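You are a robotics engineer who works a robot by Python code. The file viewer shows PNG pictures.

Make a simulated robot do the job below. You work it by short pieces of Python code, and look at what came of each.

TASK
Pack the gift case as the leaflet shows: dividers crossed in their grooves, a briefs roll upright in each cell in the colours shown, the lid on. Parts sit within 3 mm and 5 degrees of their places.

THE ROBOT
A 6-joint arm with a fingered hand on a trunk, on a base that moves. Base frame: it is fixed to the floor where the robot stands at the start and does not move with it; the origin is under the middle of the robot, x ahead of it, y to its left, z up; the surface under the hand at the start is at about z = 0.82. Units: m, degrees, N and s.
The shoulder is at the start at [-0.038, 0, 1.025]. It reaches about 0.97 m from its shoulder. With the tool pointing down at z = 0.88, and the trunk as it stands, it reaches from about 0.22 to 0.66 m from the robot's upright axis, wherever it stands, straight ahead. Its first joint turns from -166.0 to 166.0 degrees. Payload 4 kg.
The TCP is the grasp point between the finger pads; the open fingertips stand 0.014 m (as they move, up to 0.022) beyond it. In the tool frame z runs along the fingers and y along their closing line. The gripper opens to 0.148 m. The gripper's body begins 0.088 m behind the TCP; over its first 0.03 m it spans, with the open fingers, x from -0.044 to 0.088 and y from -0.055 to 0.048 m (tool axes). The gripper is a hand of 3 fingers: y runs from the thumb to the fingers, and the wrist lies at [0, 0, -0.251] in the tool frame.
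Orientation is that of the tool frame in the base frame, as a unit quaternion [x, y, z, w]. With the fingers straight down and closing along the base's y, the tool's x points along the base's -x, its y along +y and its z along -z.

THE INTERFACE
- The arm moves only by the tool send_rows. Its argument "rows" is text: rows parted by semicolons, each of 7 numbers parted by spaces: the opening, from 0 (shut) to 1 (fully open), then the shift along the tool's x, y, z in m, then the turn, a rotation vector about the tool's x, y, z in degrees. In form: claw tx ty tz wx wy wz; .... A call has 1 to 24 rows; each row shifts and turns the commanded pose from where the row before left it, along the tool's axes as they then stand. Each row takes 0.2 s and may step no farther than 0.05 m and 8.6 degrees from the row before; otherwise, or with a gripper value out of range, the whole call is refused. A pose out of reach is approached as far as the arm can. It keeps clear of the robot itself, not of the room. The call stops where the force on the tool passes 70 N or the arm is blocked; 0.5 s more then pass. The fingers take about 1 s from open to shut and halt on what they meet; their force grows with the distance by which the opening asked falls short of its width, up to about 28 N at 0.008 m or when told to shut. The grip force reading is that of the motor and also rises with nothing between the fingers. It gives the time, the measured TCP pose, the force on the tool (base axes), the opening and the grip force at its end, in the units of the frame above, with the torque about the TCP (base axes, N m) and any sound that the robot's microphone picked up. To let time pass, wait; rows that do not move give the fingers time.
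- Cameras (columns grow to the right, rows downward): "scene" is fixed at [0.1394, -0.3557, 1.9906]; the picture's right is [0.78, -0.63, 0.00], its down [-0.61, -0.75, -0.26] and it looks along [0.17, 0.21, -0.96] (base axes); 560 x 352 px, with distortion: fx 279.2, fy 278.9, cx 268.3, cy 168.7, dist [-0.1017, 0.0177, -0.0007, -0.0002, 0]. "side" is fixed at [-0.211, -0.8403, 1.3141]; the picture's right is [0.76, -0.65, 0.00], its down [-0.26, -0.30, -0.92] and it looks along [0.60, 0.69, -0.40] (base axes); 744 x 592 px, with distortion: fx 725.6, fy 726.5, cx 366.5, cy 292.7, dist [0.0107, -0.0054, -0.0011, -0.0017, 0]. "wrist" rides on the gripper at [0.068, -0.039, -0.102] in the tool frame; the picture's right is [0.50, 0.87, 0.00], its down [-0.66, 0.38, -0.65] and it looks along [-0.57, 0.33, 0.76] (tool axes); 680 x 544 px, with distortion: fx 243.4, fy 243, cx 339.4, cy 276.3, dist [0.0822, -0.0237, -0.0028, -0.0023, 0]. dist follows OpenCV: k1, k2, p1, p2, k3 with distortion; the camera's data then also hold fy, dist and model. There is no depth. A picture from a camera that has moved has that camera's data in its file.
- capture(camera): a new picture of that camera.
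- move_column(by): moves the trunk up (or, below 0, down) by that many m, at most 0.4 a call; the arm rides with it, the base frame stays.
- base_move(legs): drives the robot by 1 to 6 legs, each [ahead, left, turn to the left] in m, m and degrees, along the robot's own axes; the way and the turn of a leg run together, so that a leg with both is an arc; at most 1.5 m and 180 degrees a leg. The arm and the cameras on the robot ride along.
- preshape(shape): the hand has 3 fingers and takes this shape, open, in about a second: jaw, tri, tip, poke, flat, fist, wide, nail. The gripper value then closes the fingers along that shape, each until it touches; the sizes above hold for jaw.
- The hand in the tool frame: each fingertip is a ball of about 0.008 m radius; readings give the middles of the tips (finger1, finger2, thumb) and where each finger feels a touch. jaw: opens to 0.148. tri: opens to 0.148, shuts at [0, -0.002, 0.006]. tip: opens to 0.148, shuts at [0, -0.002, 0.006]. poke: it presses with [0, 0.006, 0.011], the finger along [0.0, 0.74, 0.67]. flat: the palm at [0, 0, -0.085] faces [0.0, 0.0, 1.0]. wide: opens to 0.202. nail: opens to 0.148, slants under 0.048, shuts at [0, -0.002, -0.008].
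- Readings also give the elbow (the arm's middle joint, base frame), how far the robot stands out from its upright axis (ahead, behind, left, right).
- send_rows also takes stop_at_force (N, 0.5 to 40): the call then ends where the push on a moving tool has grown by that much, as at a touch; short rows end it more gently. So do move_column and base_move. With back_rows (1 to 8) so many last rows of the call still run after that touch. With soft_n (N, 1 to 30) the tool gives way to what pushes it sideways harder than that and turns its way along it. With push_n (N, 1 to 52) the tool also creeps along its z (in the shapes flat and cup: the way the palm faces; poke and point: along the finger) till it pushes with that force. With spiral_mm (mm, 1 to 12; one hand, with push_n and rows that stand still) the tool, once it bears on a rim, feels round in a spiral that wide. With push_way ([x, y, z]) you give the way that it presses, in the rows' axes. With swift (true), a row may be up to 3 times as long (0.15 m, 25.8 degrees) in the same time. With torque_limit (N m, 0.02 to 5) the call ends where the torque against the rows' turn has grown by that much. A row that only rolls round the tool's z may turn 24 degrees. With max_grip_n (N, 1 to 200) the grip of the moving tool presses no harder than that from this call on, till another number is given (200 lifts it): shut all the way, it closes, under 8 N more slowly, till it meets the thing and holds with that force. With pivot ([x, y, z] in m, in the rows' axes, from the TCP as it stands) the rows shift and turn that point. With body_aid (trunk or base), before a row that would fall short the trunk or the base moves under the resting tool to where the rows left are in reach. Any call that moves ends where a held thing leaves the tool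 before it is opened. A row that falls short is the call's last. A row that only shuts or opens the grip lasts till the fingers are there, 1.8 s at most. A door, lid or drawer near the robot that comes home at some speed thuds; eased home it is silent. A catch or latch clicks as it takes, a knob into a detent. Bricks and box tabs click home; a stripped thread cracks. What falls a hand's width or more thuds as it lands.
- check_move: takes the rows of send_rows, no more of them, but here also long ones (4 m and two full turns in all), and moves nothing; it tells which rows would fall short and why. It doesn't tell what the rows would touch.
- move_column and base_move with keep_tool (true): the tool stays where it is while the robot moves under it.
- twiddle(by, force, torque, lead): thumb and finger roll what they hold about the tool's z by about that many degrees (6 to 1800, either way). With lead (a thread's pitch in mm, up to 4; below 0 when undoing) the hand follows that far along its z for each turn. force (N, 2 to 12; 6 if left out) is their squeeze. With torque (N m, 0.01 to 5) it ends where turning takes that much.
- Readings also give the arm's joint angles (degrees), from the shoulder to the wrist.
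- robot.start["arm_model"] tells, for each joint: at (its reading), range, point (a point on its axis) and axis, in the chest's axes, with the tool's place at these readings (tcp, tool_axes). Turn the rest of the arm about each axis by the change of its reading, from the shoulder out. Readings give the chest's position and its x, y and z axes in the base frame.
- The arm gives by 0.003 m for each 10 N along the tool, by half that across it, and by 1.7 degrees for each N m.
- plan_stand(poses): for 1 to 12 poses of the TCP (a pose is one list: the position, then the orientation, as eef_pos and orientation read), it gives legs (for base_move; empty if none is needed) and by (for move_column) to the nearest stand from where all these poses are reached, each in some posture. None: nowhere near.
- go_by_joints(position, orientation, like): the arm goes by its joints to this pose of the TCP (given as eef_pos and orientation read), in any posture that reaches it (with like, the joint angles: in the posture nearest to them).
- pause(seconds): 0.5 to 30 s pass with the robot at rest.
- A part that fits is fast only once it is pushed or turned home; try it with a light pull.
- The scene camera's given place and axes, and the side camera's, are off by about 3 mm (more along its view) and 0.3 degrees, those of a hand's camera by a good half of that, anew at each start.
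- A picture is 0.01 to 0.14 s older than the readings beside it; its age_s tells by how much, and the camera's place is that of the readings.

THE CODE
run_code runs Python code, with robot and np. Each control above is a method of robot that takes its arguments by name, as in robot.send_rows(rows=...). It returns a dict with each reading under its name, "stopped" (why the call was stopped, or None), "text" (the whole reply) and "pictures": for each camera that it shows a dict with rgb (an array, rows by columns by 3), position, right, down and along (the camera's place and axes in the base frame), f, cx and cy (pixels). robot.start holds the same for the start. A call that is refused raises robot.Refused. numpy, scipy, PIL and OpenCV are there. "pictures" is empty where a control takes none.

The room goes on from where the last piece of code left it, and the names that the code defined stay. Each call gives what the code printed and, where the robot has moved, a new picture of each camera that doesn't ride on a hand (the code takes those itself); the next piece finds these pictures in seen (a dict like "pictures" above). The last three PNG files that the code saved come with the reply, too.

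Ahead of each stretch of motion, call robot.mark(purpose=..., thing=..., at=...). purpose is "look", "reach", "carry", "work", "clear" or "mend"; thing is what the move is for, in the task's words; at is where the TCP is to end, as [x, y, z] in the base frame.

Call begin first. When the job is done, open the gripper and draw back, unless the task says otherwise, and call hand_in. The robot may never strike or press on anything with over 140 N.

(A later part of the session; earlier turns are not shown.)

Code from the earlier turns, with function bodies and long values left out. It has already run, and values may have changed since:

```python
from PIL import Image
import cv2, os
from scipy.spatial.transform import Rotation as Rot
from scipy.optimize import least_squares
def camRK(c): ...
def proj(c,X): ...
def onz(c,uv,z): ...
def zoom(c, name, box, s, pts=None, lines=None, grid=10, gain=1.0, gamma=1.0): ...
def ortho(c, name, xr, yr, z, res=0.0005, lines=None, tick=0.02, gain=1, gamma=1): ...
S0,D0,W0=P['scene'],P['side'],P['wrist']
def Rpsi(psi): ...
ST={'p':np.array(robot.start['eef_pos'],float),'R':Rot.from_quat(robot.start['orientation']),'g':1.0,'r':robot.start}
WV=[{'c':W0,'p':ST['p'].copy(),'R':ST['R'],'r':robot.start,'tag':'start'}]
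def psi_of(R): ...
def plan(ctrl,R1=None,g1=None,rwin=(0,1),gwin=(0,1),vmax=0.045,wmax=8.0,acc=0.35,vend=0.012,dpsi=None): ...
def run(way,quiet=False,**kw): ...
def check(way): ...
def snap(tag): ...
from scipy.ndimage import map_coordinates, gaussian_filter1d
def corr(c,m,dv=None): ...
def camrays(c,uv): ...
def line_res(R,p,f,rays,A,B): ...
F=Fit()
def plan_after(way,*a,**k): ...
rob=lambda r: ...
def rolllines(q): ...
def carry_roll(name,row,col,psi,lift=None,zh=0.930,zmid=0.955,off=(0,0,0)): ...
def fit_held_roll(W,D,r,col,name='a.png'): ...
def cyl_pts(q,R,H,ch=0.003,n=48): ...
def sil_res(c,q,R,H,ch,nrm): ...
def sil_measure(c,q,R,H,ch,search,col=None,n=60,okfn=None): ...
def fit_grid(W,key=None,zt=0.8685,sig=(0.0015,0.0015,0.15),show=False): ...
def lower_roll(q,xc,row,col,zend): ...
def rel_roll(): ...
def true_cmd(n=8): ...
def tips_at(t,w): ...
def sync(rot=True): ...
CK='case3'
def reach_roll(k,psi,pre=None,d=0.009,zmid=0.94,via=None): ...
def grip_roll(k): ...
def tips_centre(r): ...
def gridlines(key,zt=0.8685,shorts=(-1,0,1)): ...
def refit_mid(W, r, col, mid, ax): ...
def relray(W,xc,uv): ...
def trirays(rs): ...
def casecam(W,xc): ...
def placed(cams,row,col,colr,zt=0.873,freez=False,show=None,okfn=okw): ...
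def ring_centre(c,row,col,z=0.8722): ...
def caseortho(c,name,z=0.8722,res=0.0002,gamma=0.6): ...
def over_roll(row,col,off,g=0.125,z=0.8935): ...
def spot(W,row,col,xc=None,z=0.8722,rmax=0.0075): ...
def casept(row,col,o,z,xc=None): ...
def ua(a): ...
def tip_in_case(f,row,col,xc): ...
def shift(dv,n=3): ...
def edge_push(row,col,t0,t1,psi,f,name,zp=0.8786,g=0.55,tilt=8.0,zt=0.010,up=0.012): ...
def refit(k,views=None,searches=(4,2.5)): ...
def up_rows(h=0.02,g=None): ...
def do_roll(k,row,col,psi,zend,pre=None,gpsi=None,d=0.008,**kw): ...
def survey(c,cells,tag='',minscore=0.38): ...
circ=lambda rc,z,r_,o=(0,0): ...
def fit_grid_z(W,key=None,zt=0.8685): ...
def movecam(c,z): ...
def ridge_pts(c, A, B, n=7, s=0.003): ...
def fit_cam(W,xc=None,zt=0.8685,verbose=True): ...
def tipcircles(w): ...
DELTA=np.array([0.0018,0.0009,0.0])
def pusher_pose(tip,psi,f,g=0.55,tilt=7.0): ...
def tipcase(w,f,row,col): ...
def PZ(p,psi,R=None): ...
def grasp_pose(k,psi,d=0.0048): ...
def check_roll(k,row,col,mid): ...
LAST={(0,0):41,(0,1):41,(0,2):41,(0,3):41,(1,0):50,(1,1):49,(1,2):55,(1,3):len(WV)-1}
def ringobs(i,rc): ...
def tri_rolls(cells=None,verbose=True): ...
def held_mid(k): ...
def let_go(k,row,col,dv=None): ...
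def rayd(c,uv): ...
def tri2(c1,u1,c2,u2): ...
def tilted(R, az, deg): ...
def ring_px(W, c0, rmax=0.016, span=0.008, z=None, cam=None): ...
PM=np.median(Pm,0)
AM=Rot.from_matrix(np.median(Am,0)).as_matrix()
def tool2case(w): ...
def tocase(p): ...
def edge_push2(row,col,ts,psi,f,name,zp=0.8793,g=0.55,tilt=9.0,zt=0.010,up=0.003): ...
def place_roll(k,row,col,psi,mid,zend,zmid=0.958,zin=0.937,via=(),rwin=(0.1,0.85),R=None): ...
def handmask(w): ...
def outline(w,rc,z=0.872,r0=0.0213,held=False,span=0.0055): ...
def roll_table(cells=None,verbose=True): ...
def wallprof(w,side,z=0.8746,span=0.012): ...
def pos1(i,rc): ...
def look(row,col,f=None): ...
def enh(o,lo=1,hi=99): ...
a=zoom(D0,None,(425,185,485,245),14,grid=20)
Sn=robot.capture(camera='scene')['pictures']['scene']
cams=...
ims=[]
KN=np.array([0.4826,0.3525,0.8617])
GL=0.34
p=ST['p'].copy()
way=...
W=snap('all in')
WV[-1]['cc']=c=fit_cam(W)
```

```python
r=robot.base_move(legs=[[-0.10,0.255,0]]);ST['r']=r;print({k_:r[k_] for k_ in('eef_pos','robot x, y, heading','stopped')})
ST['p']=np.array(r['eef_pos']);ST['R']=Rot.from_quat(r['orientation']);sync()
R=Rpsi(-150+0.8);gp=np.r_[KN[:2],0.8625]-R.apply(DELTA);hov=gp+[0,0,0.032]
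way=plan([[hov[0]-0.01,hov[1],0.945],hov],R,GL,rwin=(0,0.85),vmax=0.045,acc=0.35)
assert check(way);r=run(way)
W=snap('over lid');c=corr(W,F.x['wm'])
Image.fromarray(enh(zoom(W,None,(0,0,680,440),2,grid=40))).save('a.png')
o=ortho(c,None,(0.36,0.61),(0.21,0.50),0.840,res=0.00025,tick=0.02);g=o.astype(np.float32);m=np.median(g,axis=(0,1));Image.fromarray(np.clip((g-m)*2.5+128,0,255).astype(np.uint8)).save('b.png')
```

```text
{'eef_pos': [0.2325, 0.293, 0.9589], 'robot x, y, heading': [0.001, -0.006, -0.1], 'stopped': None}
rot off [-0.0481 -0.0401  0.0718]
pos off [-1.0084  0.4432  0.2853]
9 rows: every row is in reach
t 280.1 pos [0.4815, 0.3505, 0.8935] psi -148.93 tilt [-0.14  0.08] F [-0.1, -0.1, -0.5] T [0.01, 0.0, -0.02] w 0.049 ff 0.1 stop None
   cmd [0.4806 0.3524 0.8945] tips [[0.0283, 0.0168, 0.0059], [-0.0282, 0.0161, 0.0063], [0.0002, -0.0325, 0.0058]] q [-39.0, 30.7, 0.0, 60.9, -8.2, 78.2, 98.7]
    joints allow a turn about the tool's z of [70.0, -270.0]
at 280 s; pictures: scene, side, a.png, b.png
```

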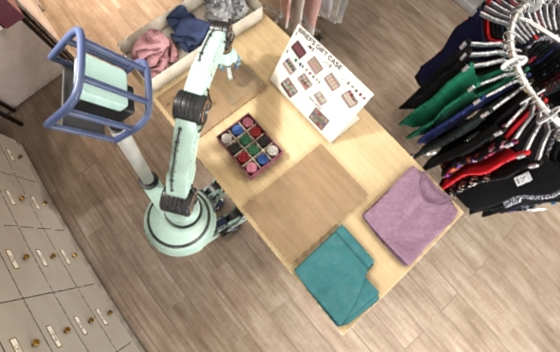

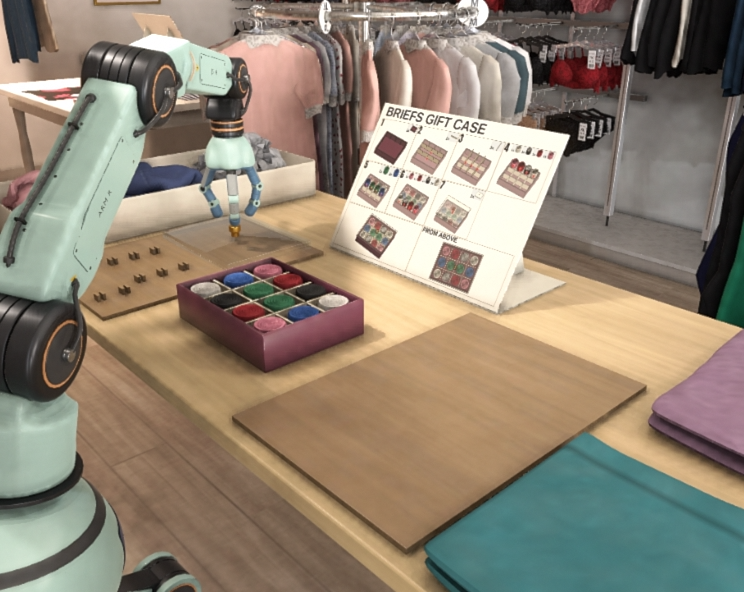

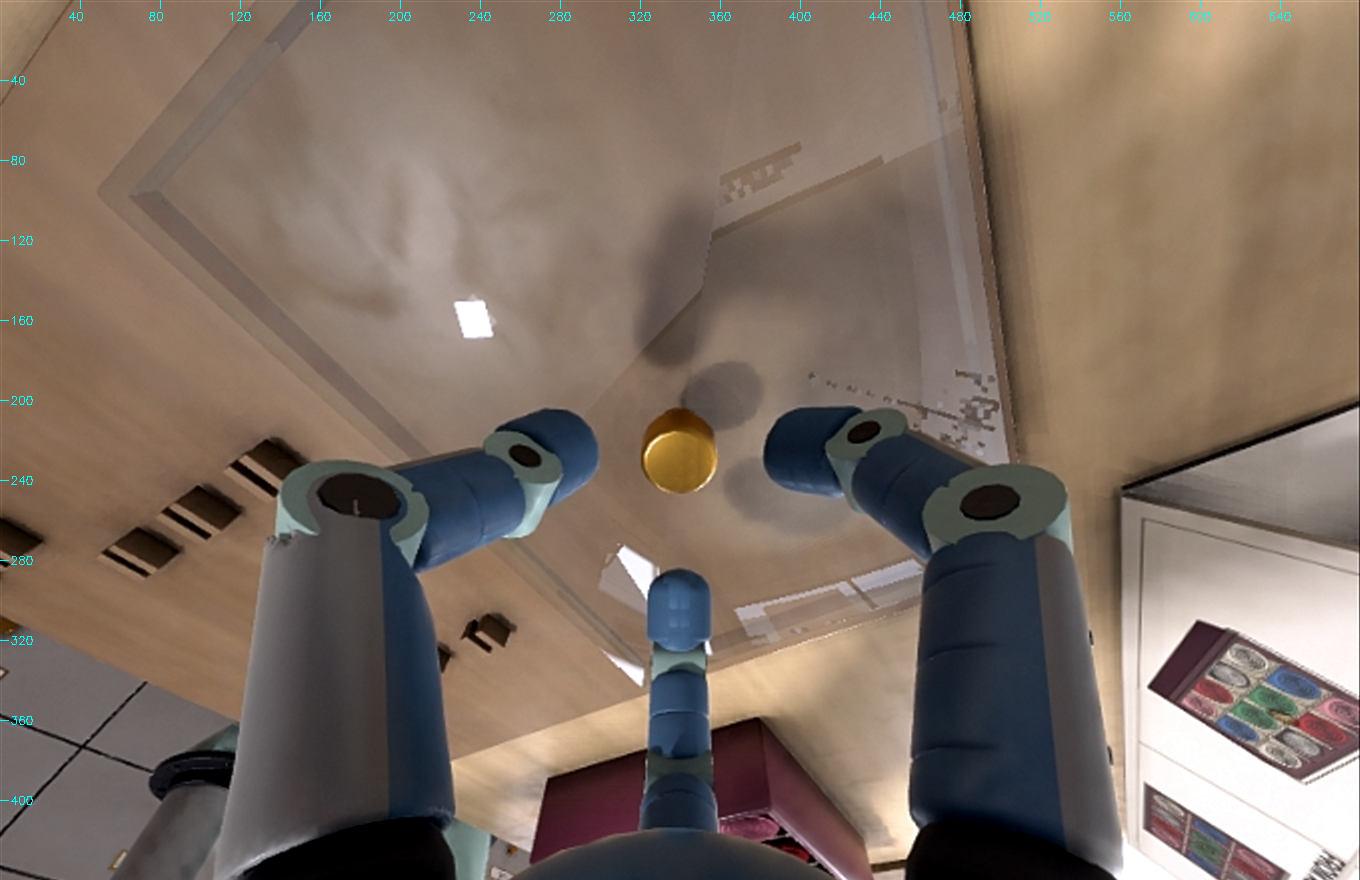

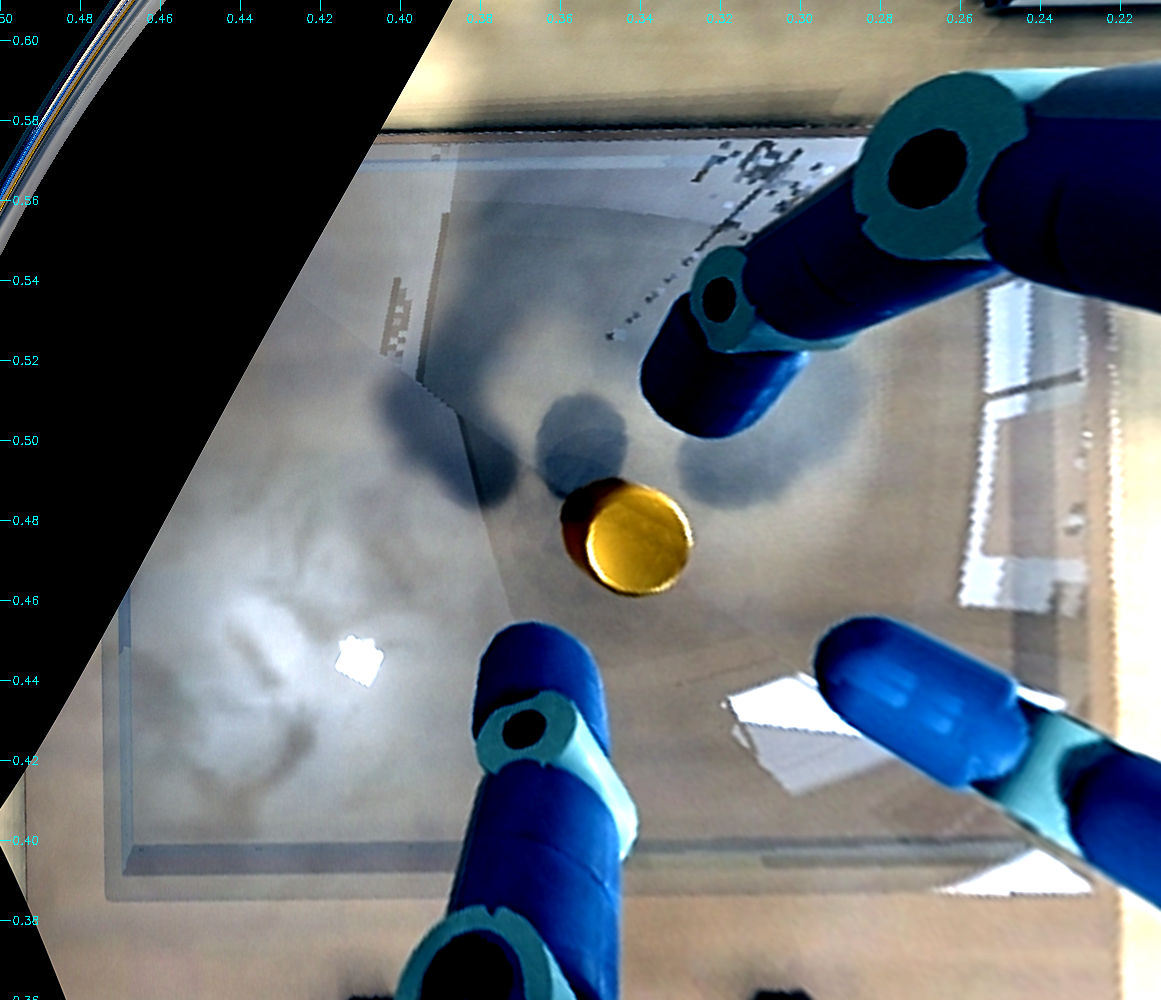

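```python
def lid_edges(L):
    # L: x,y,z of the skirt's bottom middle, yaw, tilt x, tilt y, inner half a, b, wall t, skirt depth h, plate p
    R=Rot.from_rotvec(np.radians([L[4],L[5],0]))*Rot.from_euler('z',L[3],degrees=True);E={}
    for nm,a,b,z in(('ib',L[6],L[7],0),('it',L[6],L[7],L[9]),('ot',L[6]+L[8],L[7]+L[8],L[9]+L[10]),('ob',L[6]+L[8],L[7]+L[8],0)):
        P_=lambda u,v:L[:3]+R.apply([u*a,v*b,z])
        E[nm,'+x']=(P_(1,-1),P_(1,1));E[nm,'-x']=(P_(-1,-1),P_(-1,1));E[nm,'+y']=(P_(-1,1),P_(1,1));E[nm,'-y']=(P_(-1,-1),P_(1,-1))
    return E
def mask_raw(w):
    m=np.zeros((544,680),np.uint8);c=corr(w['c'],F.x['wm']);ww=dict(w);ww['cc']=c;return handmask(ww)
def line_edge(c,img,mask,A,B,s=0.002,nseg=8,minG=0.25):
    # strongest edge across short stretches of the line, gradients averaged along it
    u=(B-A)/np.linalg.norm(B-A);d=np.cross([0,0,1],u);d/=np.linalg.norm(d);t=np.arange(-s-0.001,s+0.00101,0.0001);out=[]
    for f in(np.arange(nseg)+0.5)/nseg:
        X=A+(B-A)*(0.04+0.92*f);v=X-c['position']
        if v@c['along']/np.linalg.norm(v)<0.5: continue
        al=np.linspace(-1,1,21)*0.4*np.linalg.norm(B-A)/nseg
        uv=proj(c,X+al[:,None,None]*u+t[None,:,None]*d)
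        ok=(uv[...,0].min(1)>2)&(uv[...,1].min(1)>2)&(uv[...,0].max(1)<img.shape[1]-3)&(uv[...,1].max(1)<img.shape[0]-3)
        if mask is not None: ok&=~np.array([mask[np.clip(q[:,1].astype(int),0,543),np.clip(q[:,0].astype(int),0,679)].any() for q in uv])
        if ok.sum()<8: continue
        pr=np.stack([map_coordinates(img[...,k],[uv[ok][...,1],uv[ok][...,0]],order=1) for k in range(3)],-1)
        G=np.linalg.norm(np.median(gaussian_filter1d(pr,2.5,axis=1,order=1),0),axis=-1)[10:-10];i=int(G.argmax())
        if 0<i<len(G)-1 and G[i]>minG: out.append(X+al[ok].mean()*u+t[10+i]*d)
    return np.array(out).reshape(-1,3)
def fit_lid(views,L0,sig,keys=('ib','it','ot'),ss=(0.0016,0.001),verbose=True):
    L=L0.copy();sig=np.array(sig,float)
    for s in ss:
        E=lid_edges(L);obs=[]
        for c,mask in views:
            img=np.asarray(c['rgb']).astype(np.float32)
            for key,(A,B) in E.items():
                if key[0] not in keys: continue
                sl=abs(((A+B)/2-c['position'])[0 if key[1][1]=='x' else 1])/(c['position'][2]-A[2])
                P_=line_edge(c,img,mask,A,B,s*max(1,sl))
                if len(P_)>=2: obs.append((c,key,camrays(c,proj(c,P_))))
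        def f(u):
            E=lid_edges(L0+u*sig);rs=[]
            for c,key,ry in obs:
                R,K,d,p=camRK(c);rs.append(line_res(R,p,K[0,0],ry,*E[key]))
            f.rs=rs;return np.r_[rob(np.concatenate(rs)/0.4),u]
        o=least_squares(f,(L-L0)/np.where(sig>0,sig,1),jac='3-point');L=L0+o.x*sig;f(o.x)
    if verbose:
        print('lid',np.round(L[:3],4),'yaw %.2f tilt %.2f %.2f'%tuple(L[3:6]),'dims',np.round(L[6:]*1000,1))
        print('  ',[(key,len(r_),round(float(np.median(r_)),1)) for (c,key,ry),r_ in zip(obs,f.rs)])
    return L
wL=WV[-1];c=corr(wL['c'],F.x['wm']);mk=mask_raw(wL);print(c['position'])
L0=np.array([0.4797,0.3513,0.826,0.5,0,0,0.0918,0.1199,0.003,0.010,0.004])
L1=fit_lid([(c,mk)],L0,[.002,.002,0.0001,0.6,0.01,0.01,.002,.002,.001,.002,.0015],ss=(0.002,0.0012,0.001))
Image.fromarray(enh(zoom(c,None,(0,0,680,400),2,grid=40,lines=[list(v) for k_,v in lid_edges(L1).items() if k_[0]!='ob']))).save('a.png')
for z in(0.860,0.8617,0.863): print(onz(c,(339.7,229.4),z))
zoom(c,'b.png',(300,190,380,260),12,grid=10)
```

```text
[0.5193 0.4203 0.9944]
lid [0.4808 0.352  0.826 ] yaw 0.67 tilt -0.00 -0.00 dims [ 91.4 120.1   2.4  10.4   4.8]
   [(('ib', '+x'), 4, 0.3), (('ib', '-x'), 6, 0.0), (('ib', '+y'), 3, 0.1), (('ib', '-y'), 4, -0.1), (('it', '+x'), 3, -0.0), (('it', '-x'), 6, 0.0), (('it', '+y'), 3, 0.0), (('it', '-y'), 4, 0.1), (('ot', '+x'), 4, -0.4), (('ot', '-x'), 6, -0.1), (('ot', '+y'), 3, -0.2), (('ot', '-y'), 4, -0.0)]
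[0.4811 0.3521 0.86  ]
[0.4815 0.353  0.8617]
[0.4819 0.3536 0.863 ]
at 280 s; pictures: a.png, b.png
```

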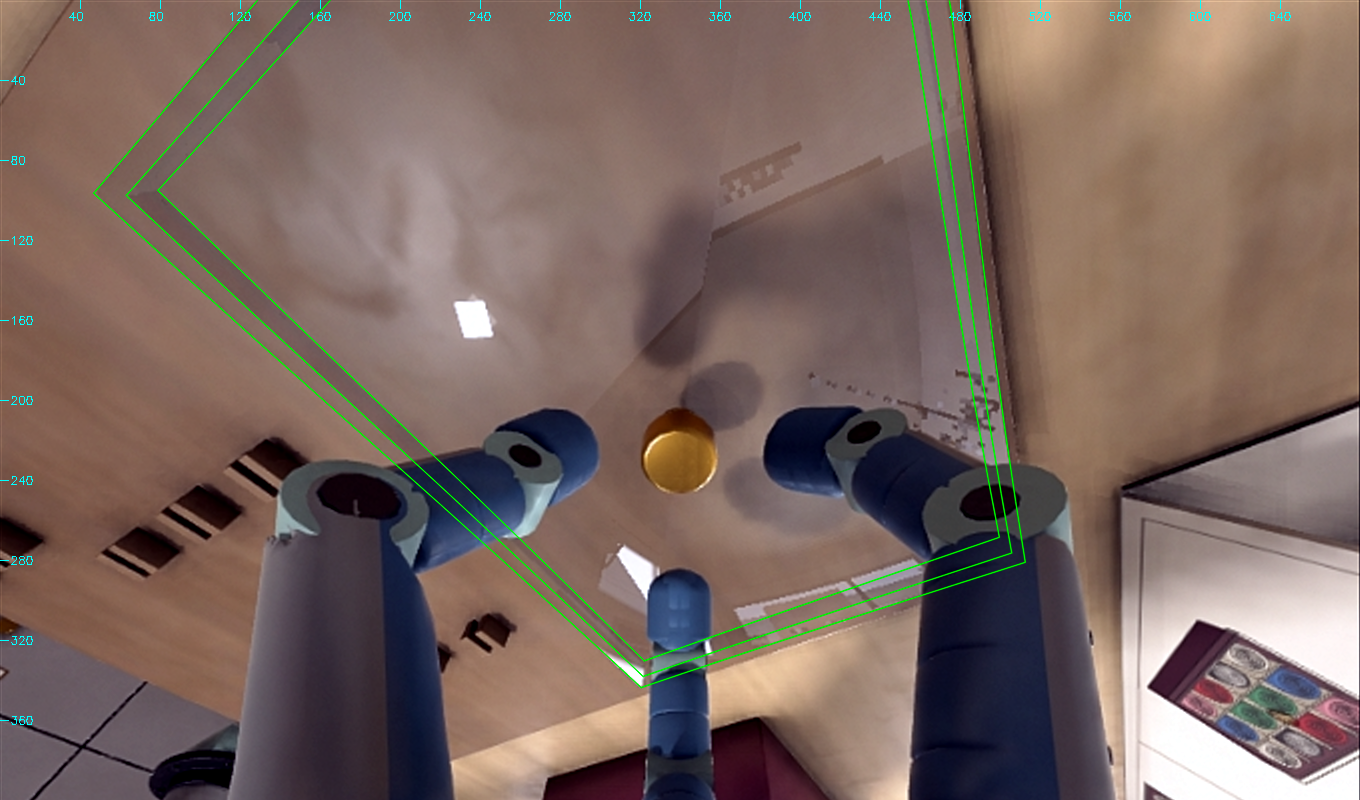

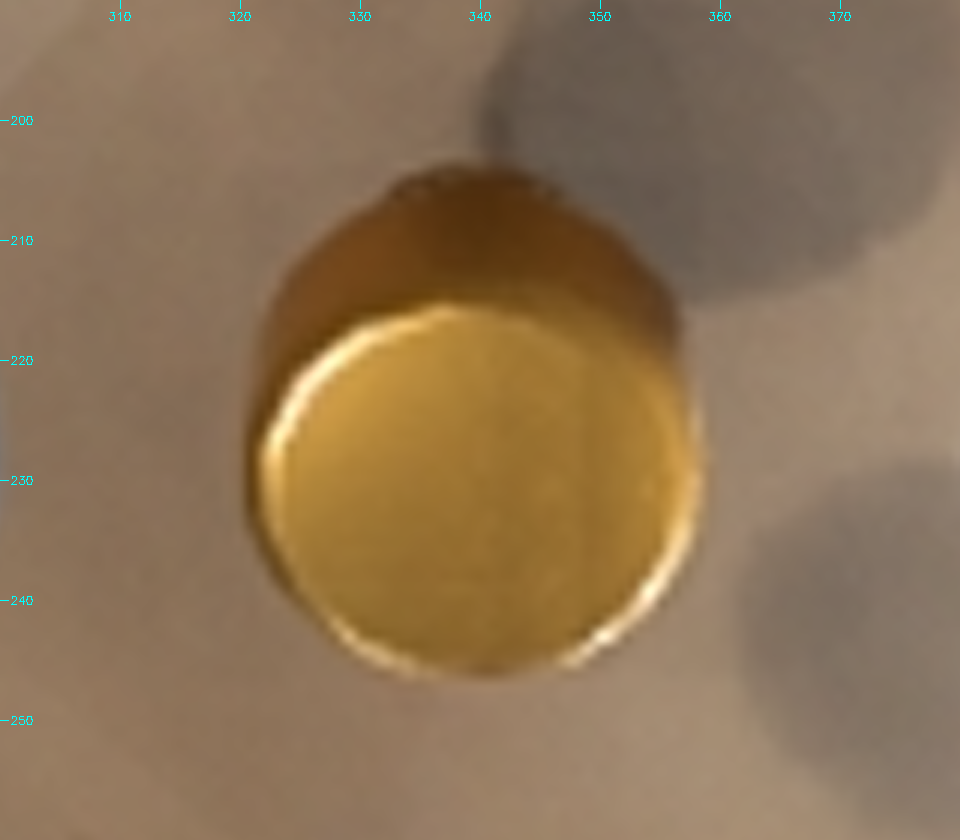

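```python
def camtool(c):
    B=np.array([c[k] for k in('right','down','along')]);Rm=B.T@AM;return c['position']-Rm@PM,Rot.from_matrix(Rm)
pt,Rt=camtool(c);want=np.r_[L1[:2],0.8618]-Rt.apply(DELTA);dv=want-pt;print('tool by camera',pt,'shift',dv*1000,'cmd',ST['p'],'read',ST['r']['eef_pos'])
# the reading's noise is shared by camera and lid; the arm's own error is not
gp=ST['p']+dv;gp[:2]=(gp[:2]+want[:2])/2;gp[2]=0.8618
way=plan([[gp[0],gp[1],ST['p'][2]-0.012],gp],ST['R'],0.30,vmax=0.025,acc=0.4);assert check(way)
r=run(way);assert not r['stopped'] and np.linalg.norm(r['contact_force'])<3
r=run([(ST['p'],ST['R'],0.0)],max_grip_n=16)
W=snap('grip lid');wG=WV[-1];c2=corr(W,F.x['wm'])
L2=fit_lid([(c2,mask_raw(wG))],L1,[.002,.002,0.002,0.6,0.3,0.3,0,0,0,0,0],ss=(0.002,0.0012,0.001))
Image.fromarray(enh(zoom(c2,None,(0,0,680,400),2,grid=40,lines=[list(v) for k_,v in lid_edges(L2).items() if k_[0]!='ob']))).save('a.png')
zoom(robot.capture(camera='side')['pictures']['side'],'b.png',(190,190,280,260),10,grid=20)
```

```text
tool by camera [0.4802 0.3518 0.8937] shift [ -1.3931   0.1269 -31.9131] cmd [0.4806 0.3524 0.8945] read [0.4815, 0.3505, 0.8935]
4 rows: every row is in reach
t 281.3 pos [0.4791, 0.352, 0.8617] psi -148.93 tilt [0.08 0.14] F [0.6, 0.3, -0.5] T [0.01, 0.03, 0.01] w 0.0441 ff 0.0 stop None
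   cmd [0.479  0.3522 0.8618] tips [[0.0259, 0.0157, 0.0063], [-0.0257, 0.0146, 0.0063], [-0.0003, -0.0301, 0.0065]] q [-38.8, 31.4, 0.0, 64.8, -8.4, 73.5, 99.2]
    joints allow a turn about the tool's z of [70.0, -270.0]
t 282.8 pos [0.479, 0.3519, 0.8616] psi -148.93 tilt [0.08 0.14] F [-0.1, 0.4, -0.5] T [-0.03, -0.01, 0.0] w 0.0207 ff 11.8 stop None
   cmd [0.479  0.3522 0.8618] tips [[0.0172, 0.01, 0.0063], [-0.0141, 0.009, 0.0061], [0.0003, -0.0173, 0.0059]] q [-38.8, 31.4, 0.0, 64.8, -8.4, 73.5, 99.2]
    mean force [-0.07, 0.45, -0.04]
    touch [[0.013, 0.0063, 0.0063], [-0.0098, 0.0048, 0.0065], [0.0006, -0.012, 0.0061]]
    joints allow a turn about the tool's z of [70.0, -270.0]
lid [0.4822 0.3506 0.8262] yaw 0.76 tilt -0.04 -0.21 dims [ 91.4 120.1   2.4  10.4   4.8]
   [(('ib', '+x'), 5, 0.2), (('ib', '-x'), 5, 0.0), (('ib', '+y'), 3, 0.1), (('ib', '-y'), 3, -0.1), (('it', '+x'), 6, -0.2), (('it', '-x'), 5, -0.2), (('it', '+y'), 3, 0.0), (('it', '-y'), 3, 0.3), (('ot', '+x'), 5, -0.1), (('ot', '-x'), 6, 0.2), (('ot', '+y'), 2, -0.2), (('ot', '-y'), 3, 0.5)]
at 283 s; pictures: scene, side, a.png, b.png
```

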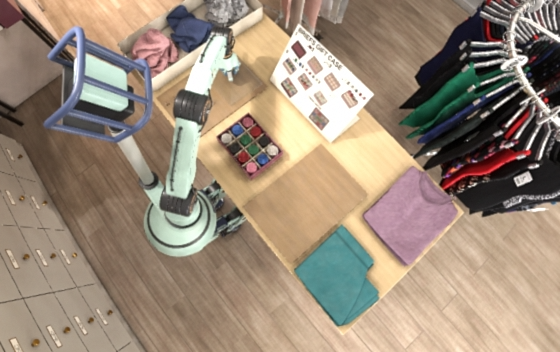

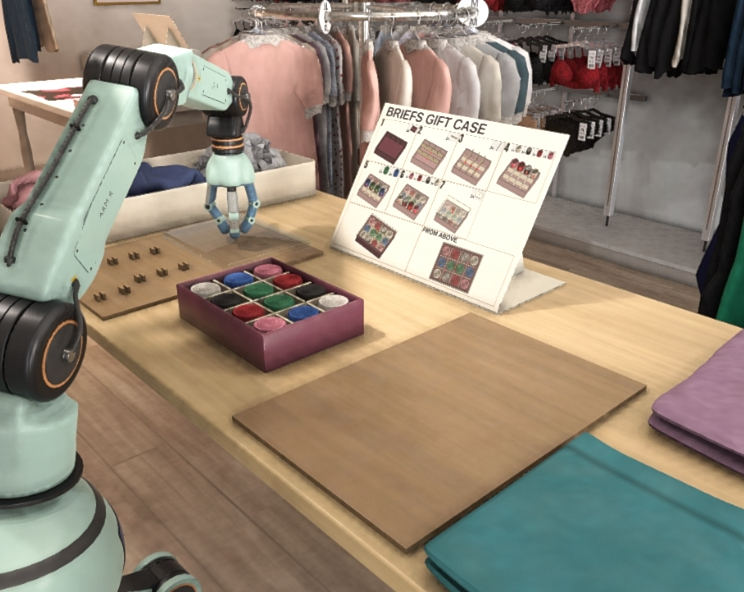

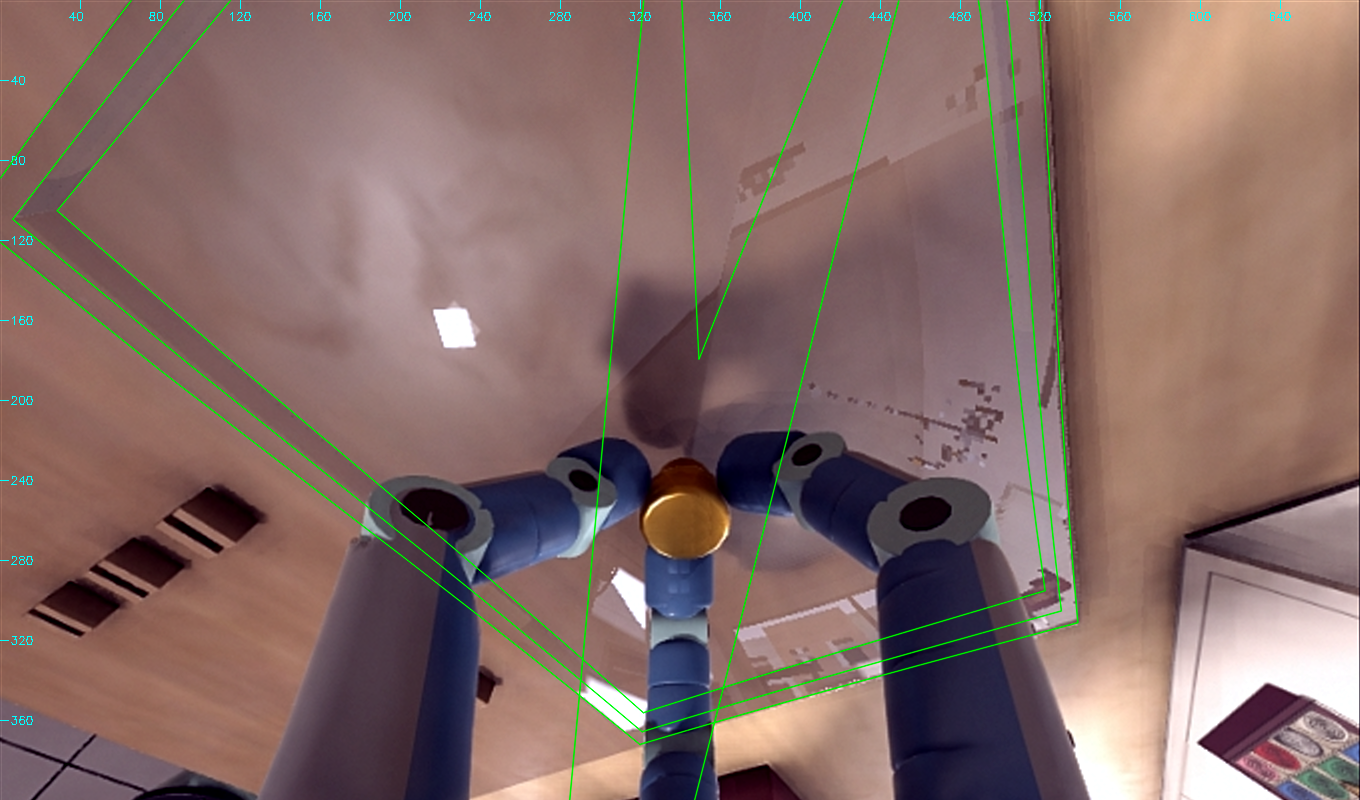

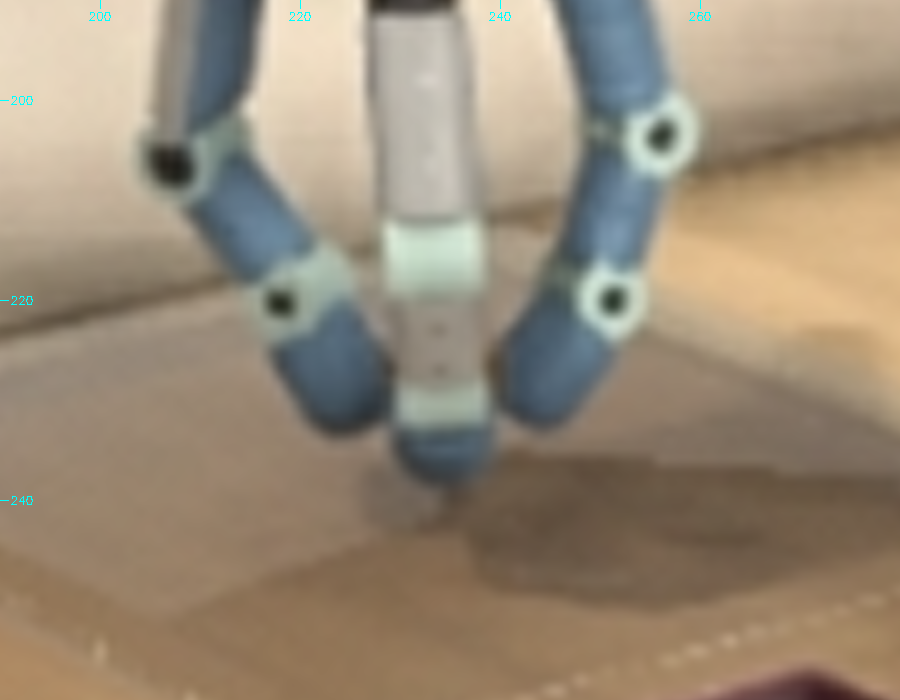

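```python
pt,Rt=camtool(c2);LT=Rt.inv().apply(L2[:3]-pt);print('lid in tool',LT*1000,'yaw rel',L2[3]-psi_of(Rt))
R=Rpsi(psi_of(ST['R'])+(F.x[CK][2]-(L1[3]+L2[3])/2));o=R.apply(LT)
tg=np.r_[F.x[CK][:2],0.8748+0.008]-o-[0.0006,0.0005,0];p=ST['p'].copy();print(tg)
way=plan([p+[0,0,0.03],[p[0]-0.005,p[1]-0.012,0.938],[tg[0]+0.01,tg[1]+0.03,0.942],tg+[0,0,0.015],tg],R,0.0,vmax=0.04,acc=0.2,vend=0.008)
print([np.round(w[0],3).tolist() for w in way]);assert len(way)<=24 and check(way)
robot.mark(purpose='carry',thing='lid',at=[tg[0],tg[1],0.90])
r=run(way)
def lid_check(tag,Lguess=None,sig=(.0015,.0015,0.001,0.6,0.5,0.5)):
    W=snap(tag);w=WV[-1];w['cc']=cc=fit_cam(W);pt,Rt=camtool(cc);w['mask']=handmask(w)
    Rl=Rt*RLT;rv=(Rl*Rot.from_euler('z',Rl.as_euler('zyx',degrees=True)[0],degrees=True).inv()).as_rotvec(degrees=True)
    Lp=np.r_[pt+Rt.apply(LT),Rl.as_euler('zyx',degrees=True)[0],rv[:2],L1[6:]]
    print('lid if rigid in hand',np.round(Lp[:3]*1000,1),'yaw %.2f tilt %.2f %.2f'%tuple(Lp[3:6]))
    Lf=fit_lid([(cc,w['mask'])],Lp if Lguess is None else Lguess,list(sig)+[0]*5,ss=(0.0012,0.0008))
    return Lp,Lf,cc
RLT=Rt.inv()*Rot.from_rotvec(np.radians([L2[4],L2[5],0]))*Rot.from_euler('z',L2[3],degrees=True)
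Lp,Lf,cc=lid_check('lid over case')
Image.fromarray(zoom(WV[-1]['c'],None,(0,0,680,400),2,grid=40,gamma=0.7)).save('a.png')
ortho(cc,'b.png',(-0.11,0.11),(-0.14,0.14),Lp[2],res=0.0002,gamma=0.7)
zoom(robot.capture(camera='side')['pictures']['side'],'g.png',(160,220,390,380),6,grid=20)
```

```text
lid in tool [ 1.1812  1.6014 35.8531] yaw rel 149.6886090496275
[0.3326 0.016  0.9187]
[[0.479, 0.352, 0.871], [0.479, 0.351, 0.887], [0.477, 0.347, 0.91], [0.468, 0.328, 0.928], [0.454, 0.295, 0.934], [0.438, 0.26, 0.938], [0.423, 0.226, 0.939], [0.407, 0.191, 0.94], [0.392, 0.157, 0.94], [0.378, 0.124, 0.941], [0.365, 0.096, 0.941], [0.354, 0.071, 0.94], [0.345, 0.05, 0.94], [0.338, 0.033, 0.938], [0.334, 0.021, 0.933], [0.333, 0.017, 0.924], [0.333, 0.016, 0.919]]
17 rows: every row is in reach
t 286.5 pos [0.3322, 0.015, 0.9186] psi -148.93 tilt [-0.14  0.08] F [0.3, 0.5, -1.6] T [0.01, 0.01, 0.0] w 0.0192 ff 16.3 stop None
   cmd [0.3326 0.016  0.9187] tips [[0.0158, 0.01, 0.0065], [-0.0131, 0.0061, 0.0048], [0.0003, -0.0165, 0.0059]] q [-4.4, -13.2, 0.0, 118.1, -0.9, 62.2, 63.5]
    touch [[0.0131, 0.0074, 0.0059], [-0.0079, 0.006, 0.0062], [0.0017, -0.0104, 0.0064]]
    joints allow a turn about the tool's z of [100.0, -230.0]
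cam fit [-0.1   1.73 -1.29 -0.18 -0.04 -0.02] segs 13 res 0.08
lid if rigid in hand [ -0.1   0.1 882.1] yaw 0.00 tilt -0.12 -0.13
lid [-0.     -0.0001  0.8816] yaw 0.42 tilt -0.63 0.00 dims [ 91.4 120.1   2.4  10.4   4.8]
   [(('ib', '+x'), 4, 0.1), (('ib', '-x'), 5, 0.1), (('ib', '+y'), 3, 0.1), (('it', '+x'), 6, 0.1), (('it', '-x'), 2, -0.0), (('it', '+y'), 3, 0.1), (('ot', '+x'), 6, -0.3), (('ot', '-x'), 3, 0.0), (('ot', '+y'), 2, -0.4)]
at 287 s; pictures: scene, side, a.png, b.png, g.png
```

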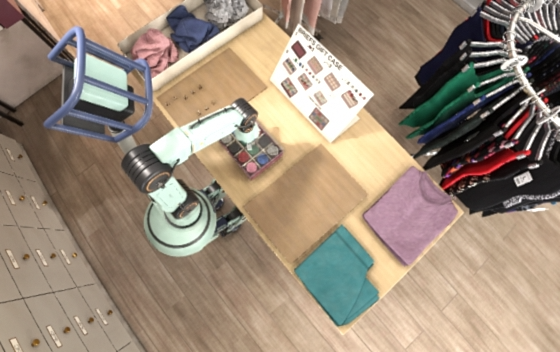

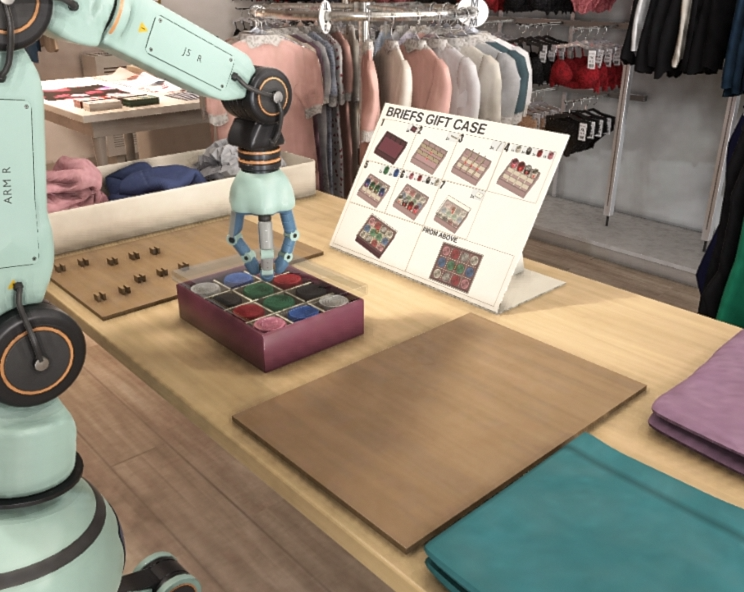

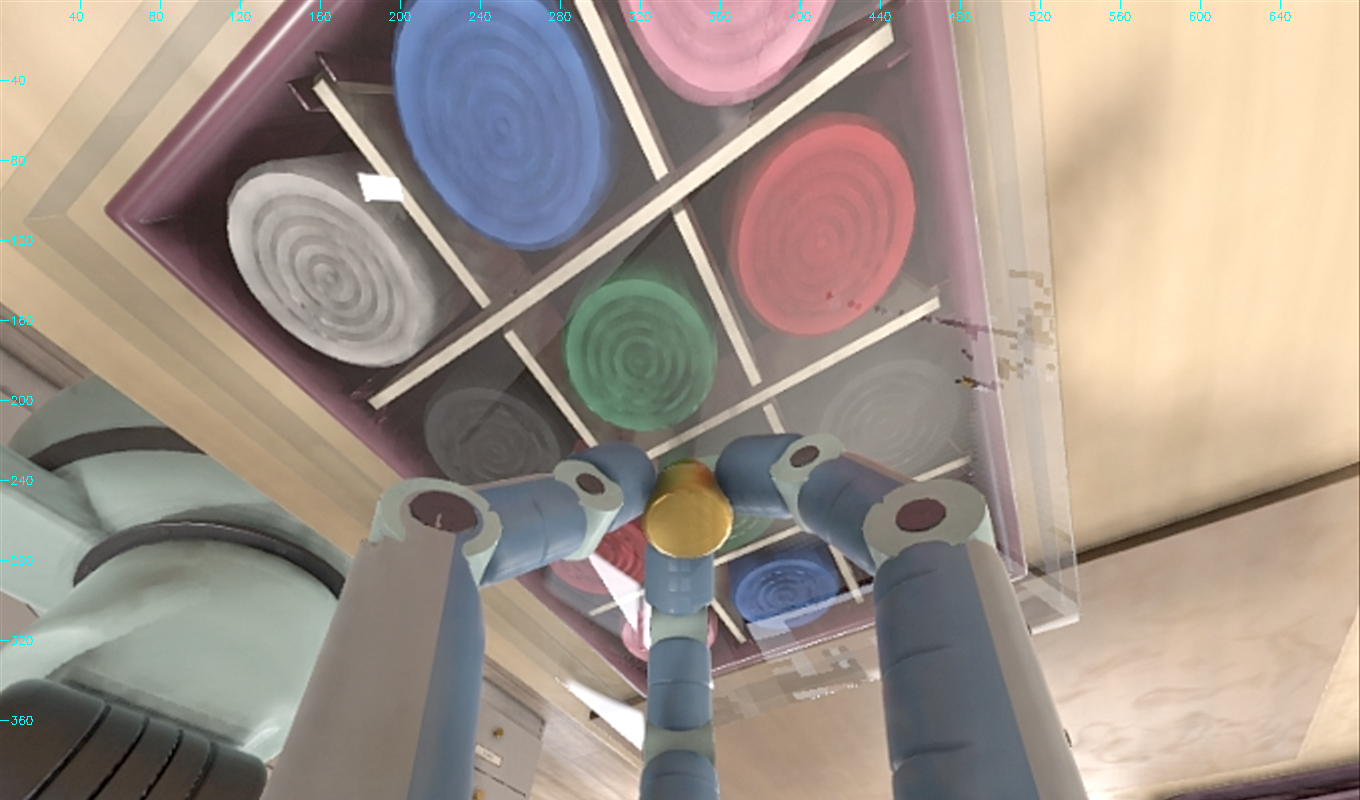

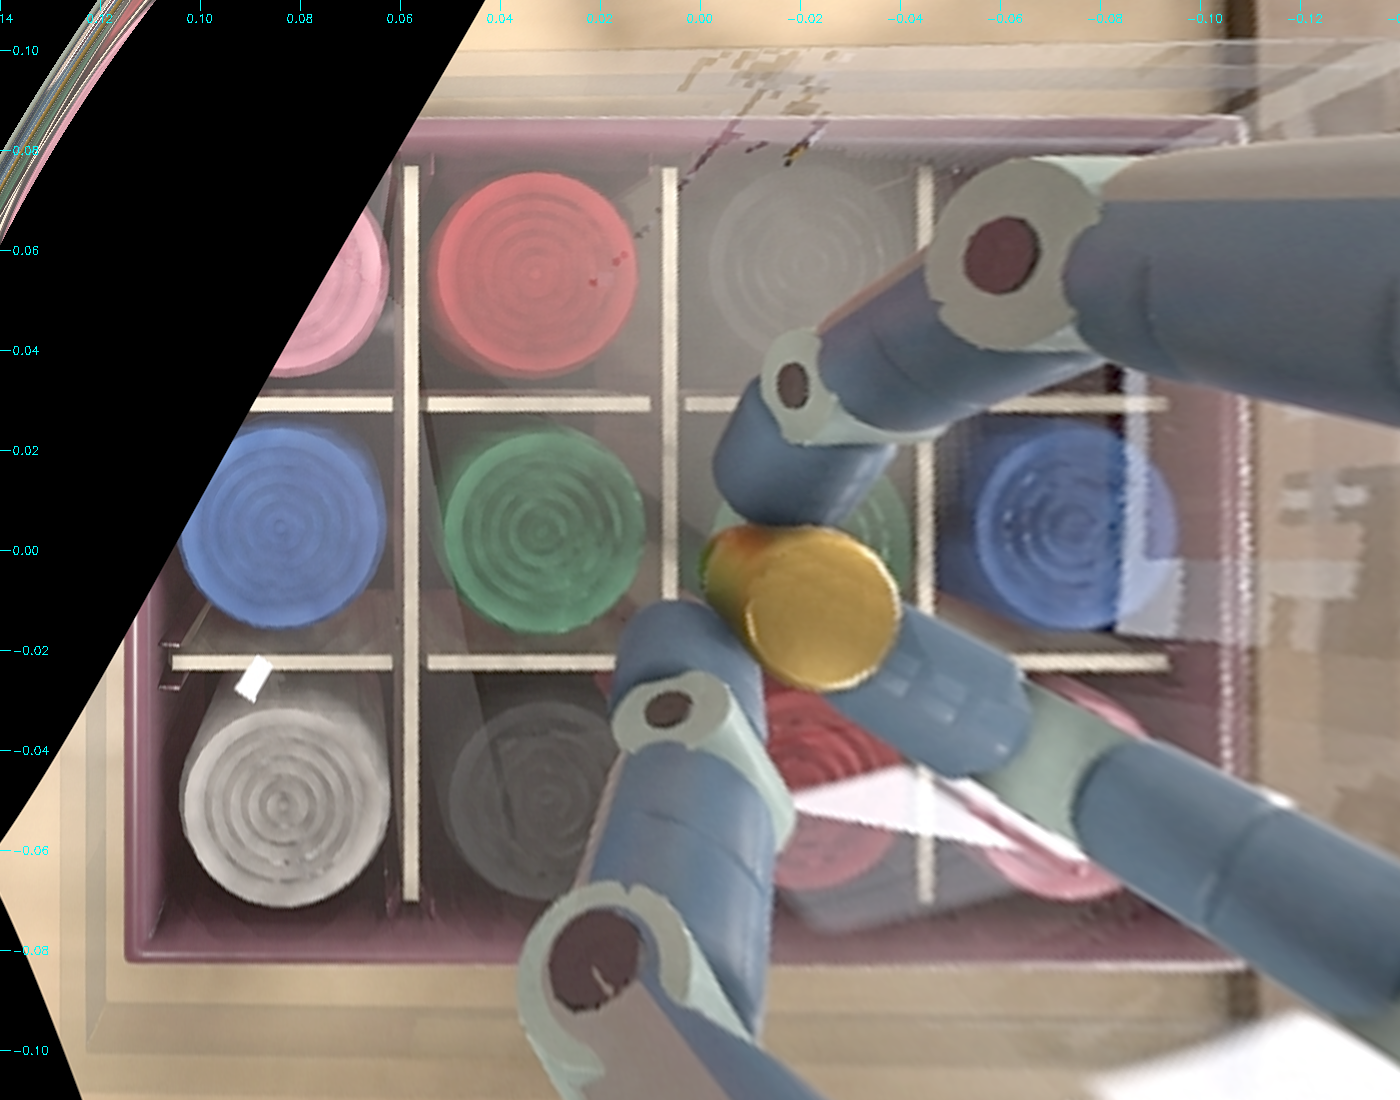

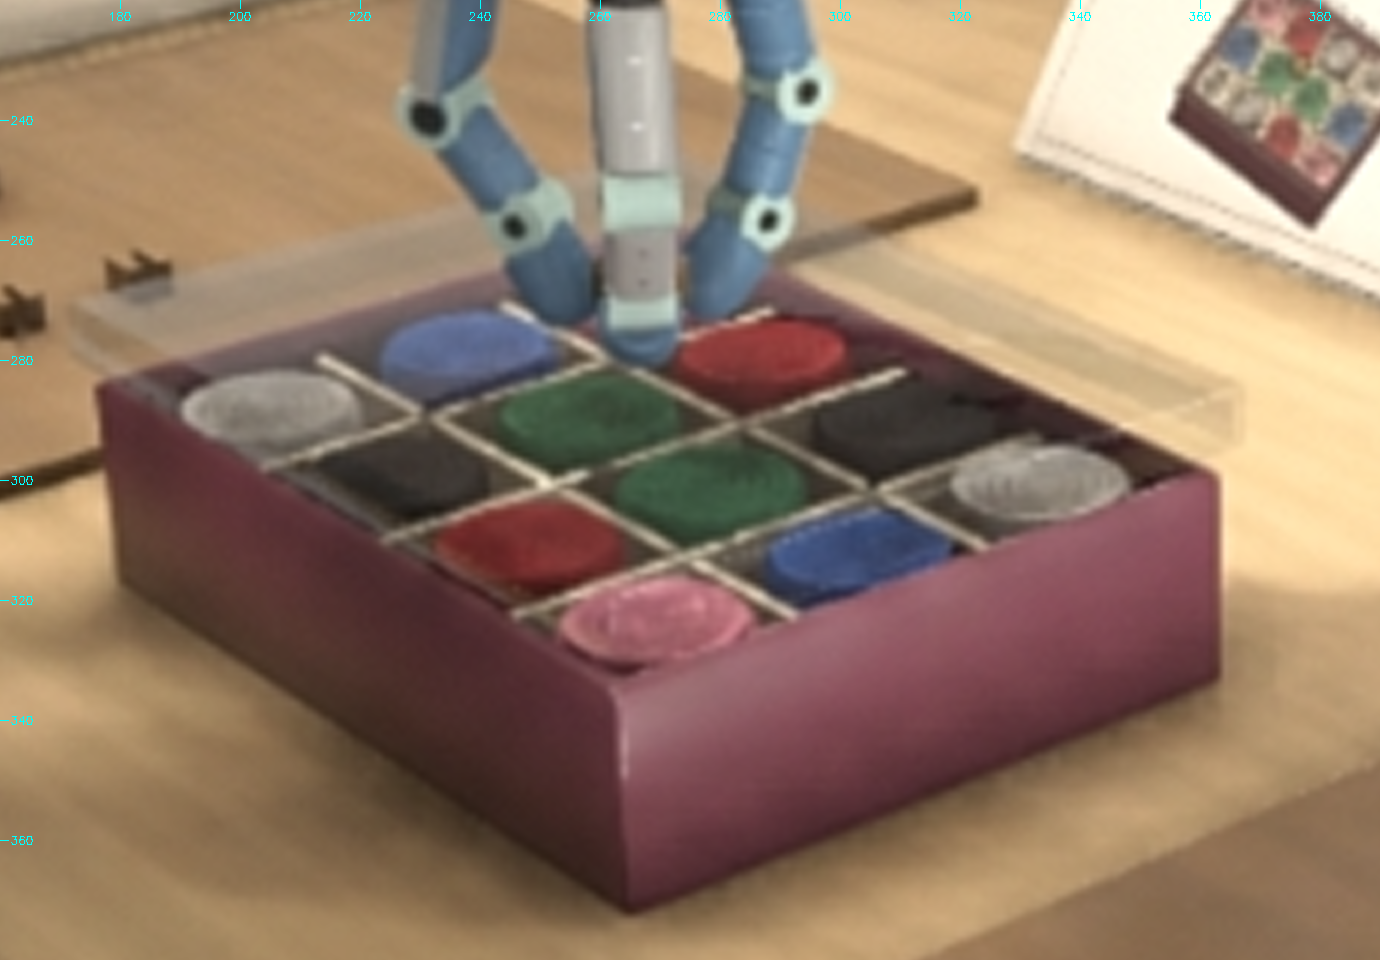

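```python
p=ST['p'].copy();R0_=ST['R'];dR=Rot.from_rotvec(np.radians([0.45,0,-0.38]));R=dR*R0_
piv=p+R0_.apply(LT);p1=piv-R.apply(LT)+[0,0.0001,0]
dz=[1.5,4,6.5,9,11.5,13.5,15.2,16.5,17.6,18.6,19.6,20.6,21.6]
way=[(p1-[0,0,d*1e-3],R,0.0) for d in dz]
robot.mark(purpose='carry',thing='lid',at=list(p1-[0,0,0.0175]))
r=run(way,stop_at_force=5)
Lp,Lf,cc=lid_check('lid down')
Image.fromarray(zoom(WV[-1]['c'],None,(0,0,680,400),2,grid=40,gamma=0.7)).save('a.png')
zoom(robot.capture(camera='side')['pictures']['side'],'g.png',(160,220,390,380),6,grid=20);print(r['text'][-300:])
```

```text
t 288.1 pos [0.3316, 0.0161, 0.9115] psi -149.62 tilt [-0.03  0.11] F [0.9, 0.3, -1.4] T [0.06, 0.02, 0.01] w 0.0189 ff 16.4 stop stopped in row 6: the force on the tool changed by as much as was asked; the commanded pose now lies on the row's line, as far along as the tool got
   cmd [0.3316 0.0161 0.9115] tips [[0.0169, 0.0087, 0.0061], [-0.0133, 0.0082, 0.0052], [0.0003, -0.0165, 0.0059]] q [-4.5, -12.9, 0.0, 118.8, -0.9, 61.1, 64.1]
    touch [[0.0127, 0.005, 0.0065], [-0.0078, 0.0063, 0.0057], [0.0013, -0.0115, 0.0063]]
    joints allow a turn about the tool's z of [100.0, -230.0]
    stopped in row 6 the force on the tool changed by as much as was asked; the commanded pose now lies on the row's line, as far along as the tool got
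cam fit [-0.94  0.04 -0.44 -0.17  0.05  0.02] segs 12 res 0.08
lid if rigid in hand [ -0.1   0.7 876.2] yaw -0.48 tilt -0.11 -0.13
lid [-0.0003  0.0018  0.8765] yaw -0.12 tilt -0.32 -0.06 dims [ 91.4 120.1   2.4  10.4   4.8]
   [(('ib', '+x'), 3, 0.2), (('ib', '-x'), 3, 0.2), (('it', '+x'), 4, -0.3), (('it', '-x'), 3, -0.1), (('it', '+y'), 2, -0.5), (('it', '-y'), 2, 0.1), (('ot', '+x'), 3, -0.6), (('ot', '-y'), 2, -0.1)]
4, 0.316, 0.352, 0.26]
chest position: [-0.0561, -0.0058, 0.9291]
chest axes: [[0.974, -0.0035, -0.2265], [0.0036, 1.0, 0.0], [0.2265, -0.0008, 0.974]]
stopped in row 6: the force on the tool changed by as much as was asked; the commanded pose now lies on the row's line, as far along as the tool got
at 288 s; pictures: scene, side, a.png, g.png
```

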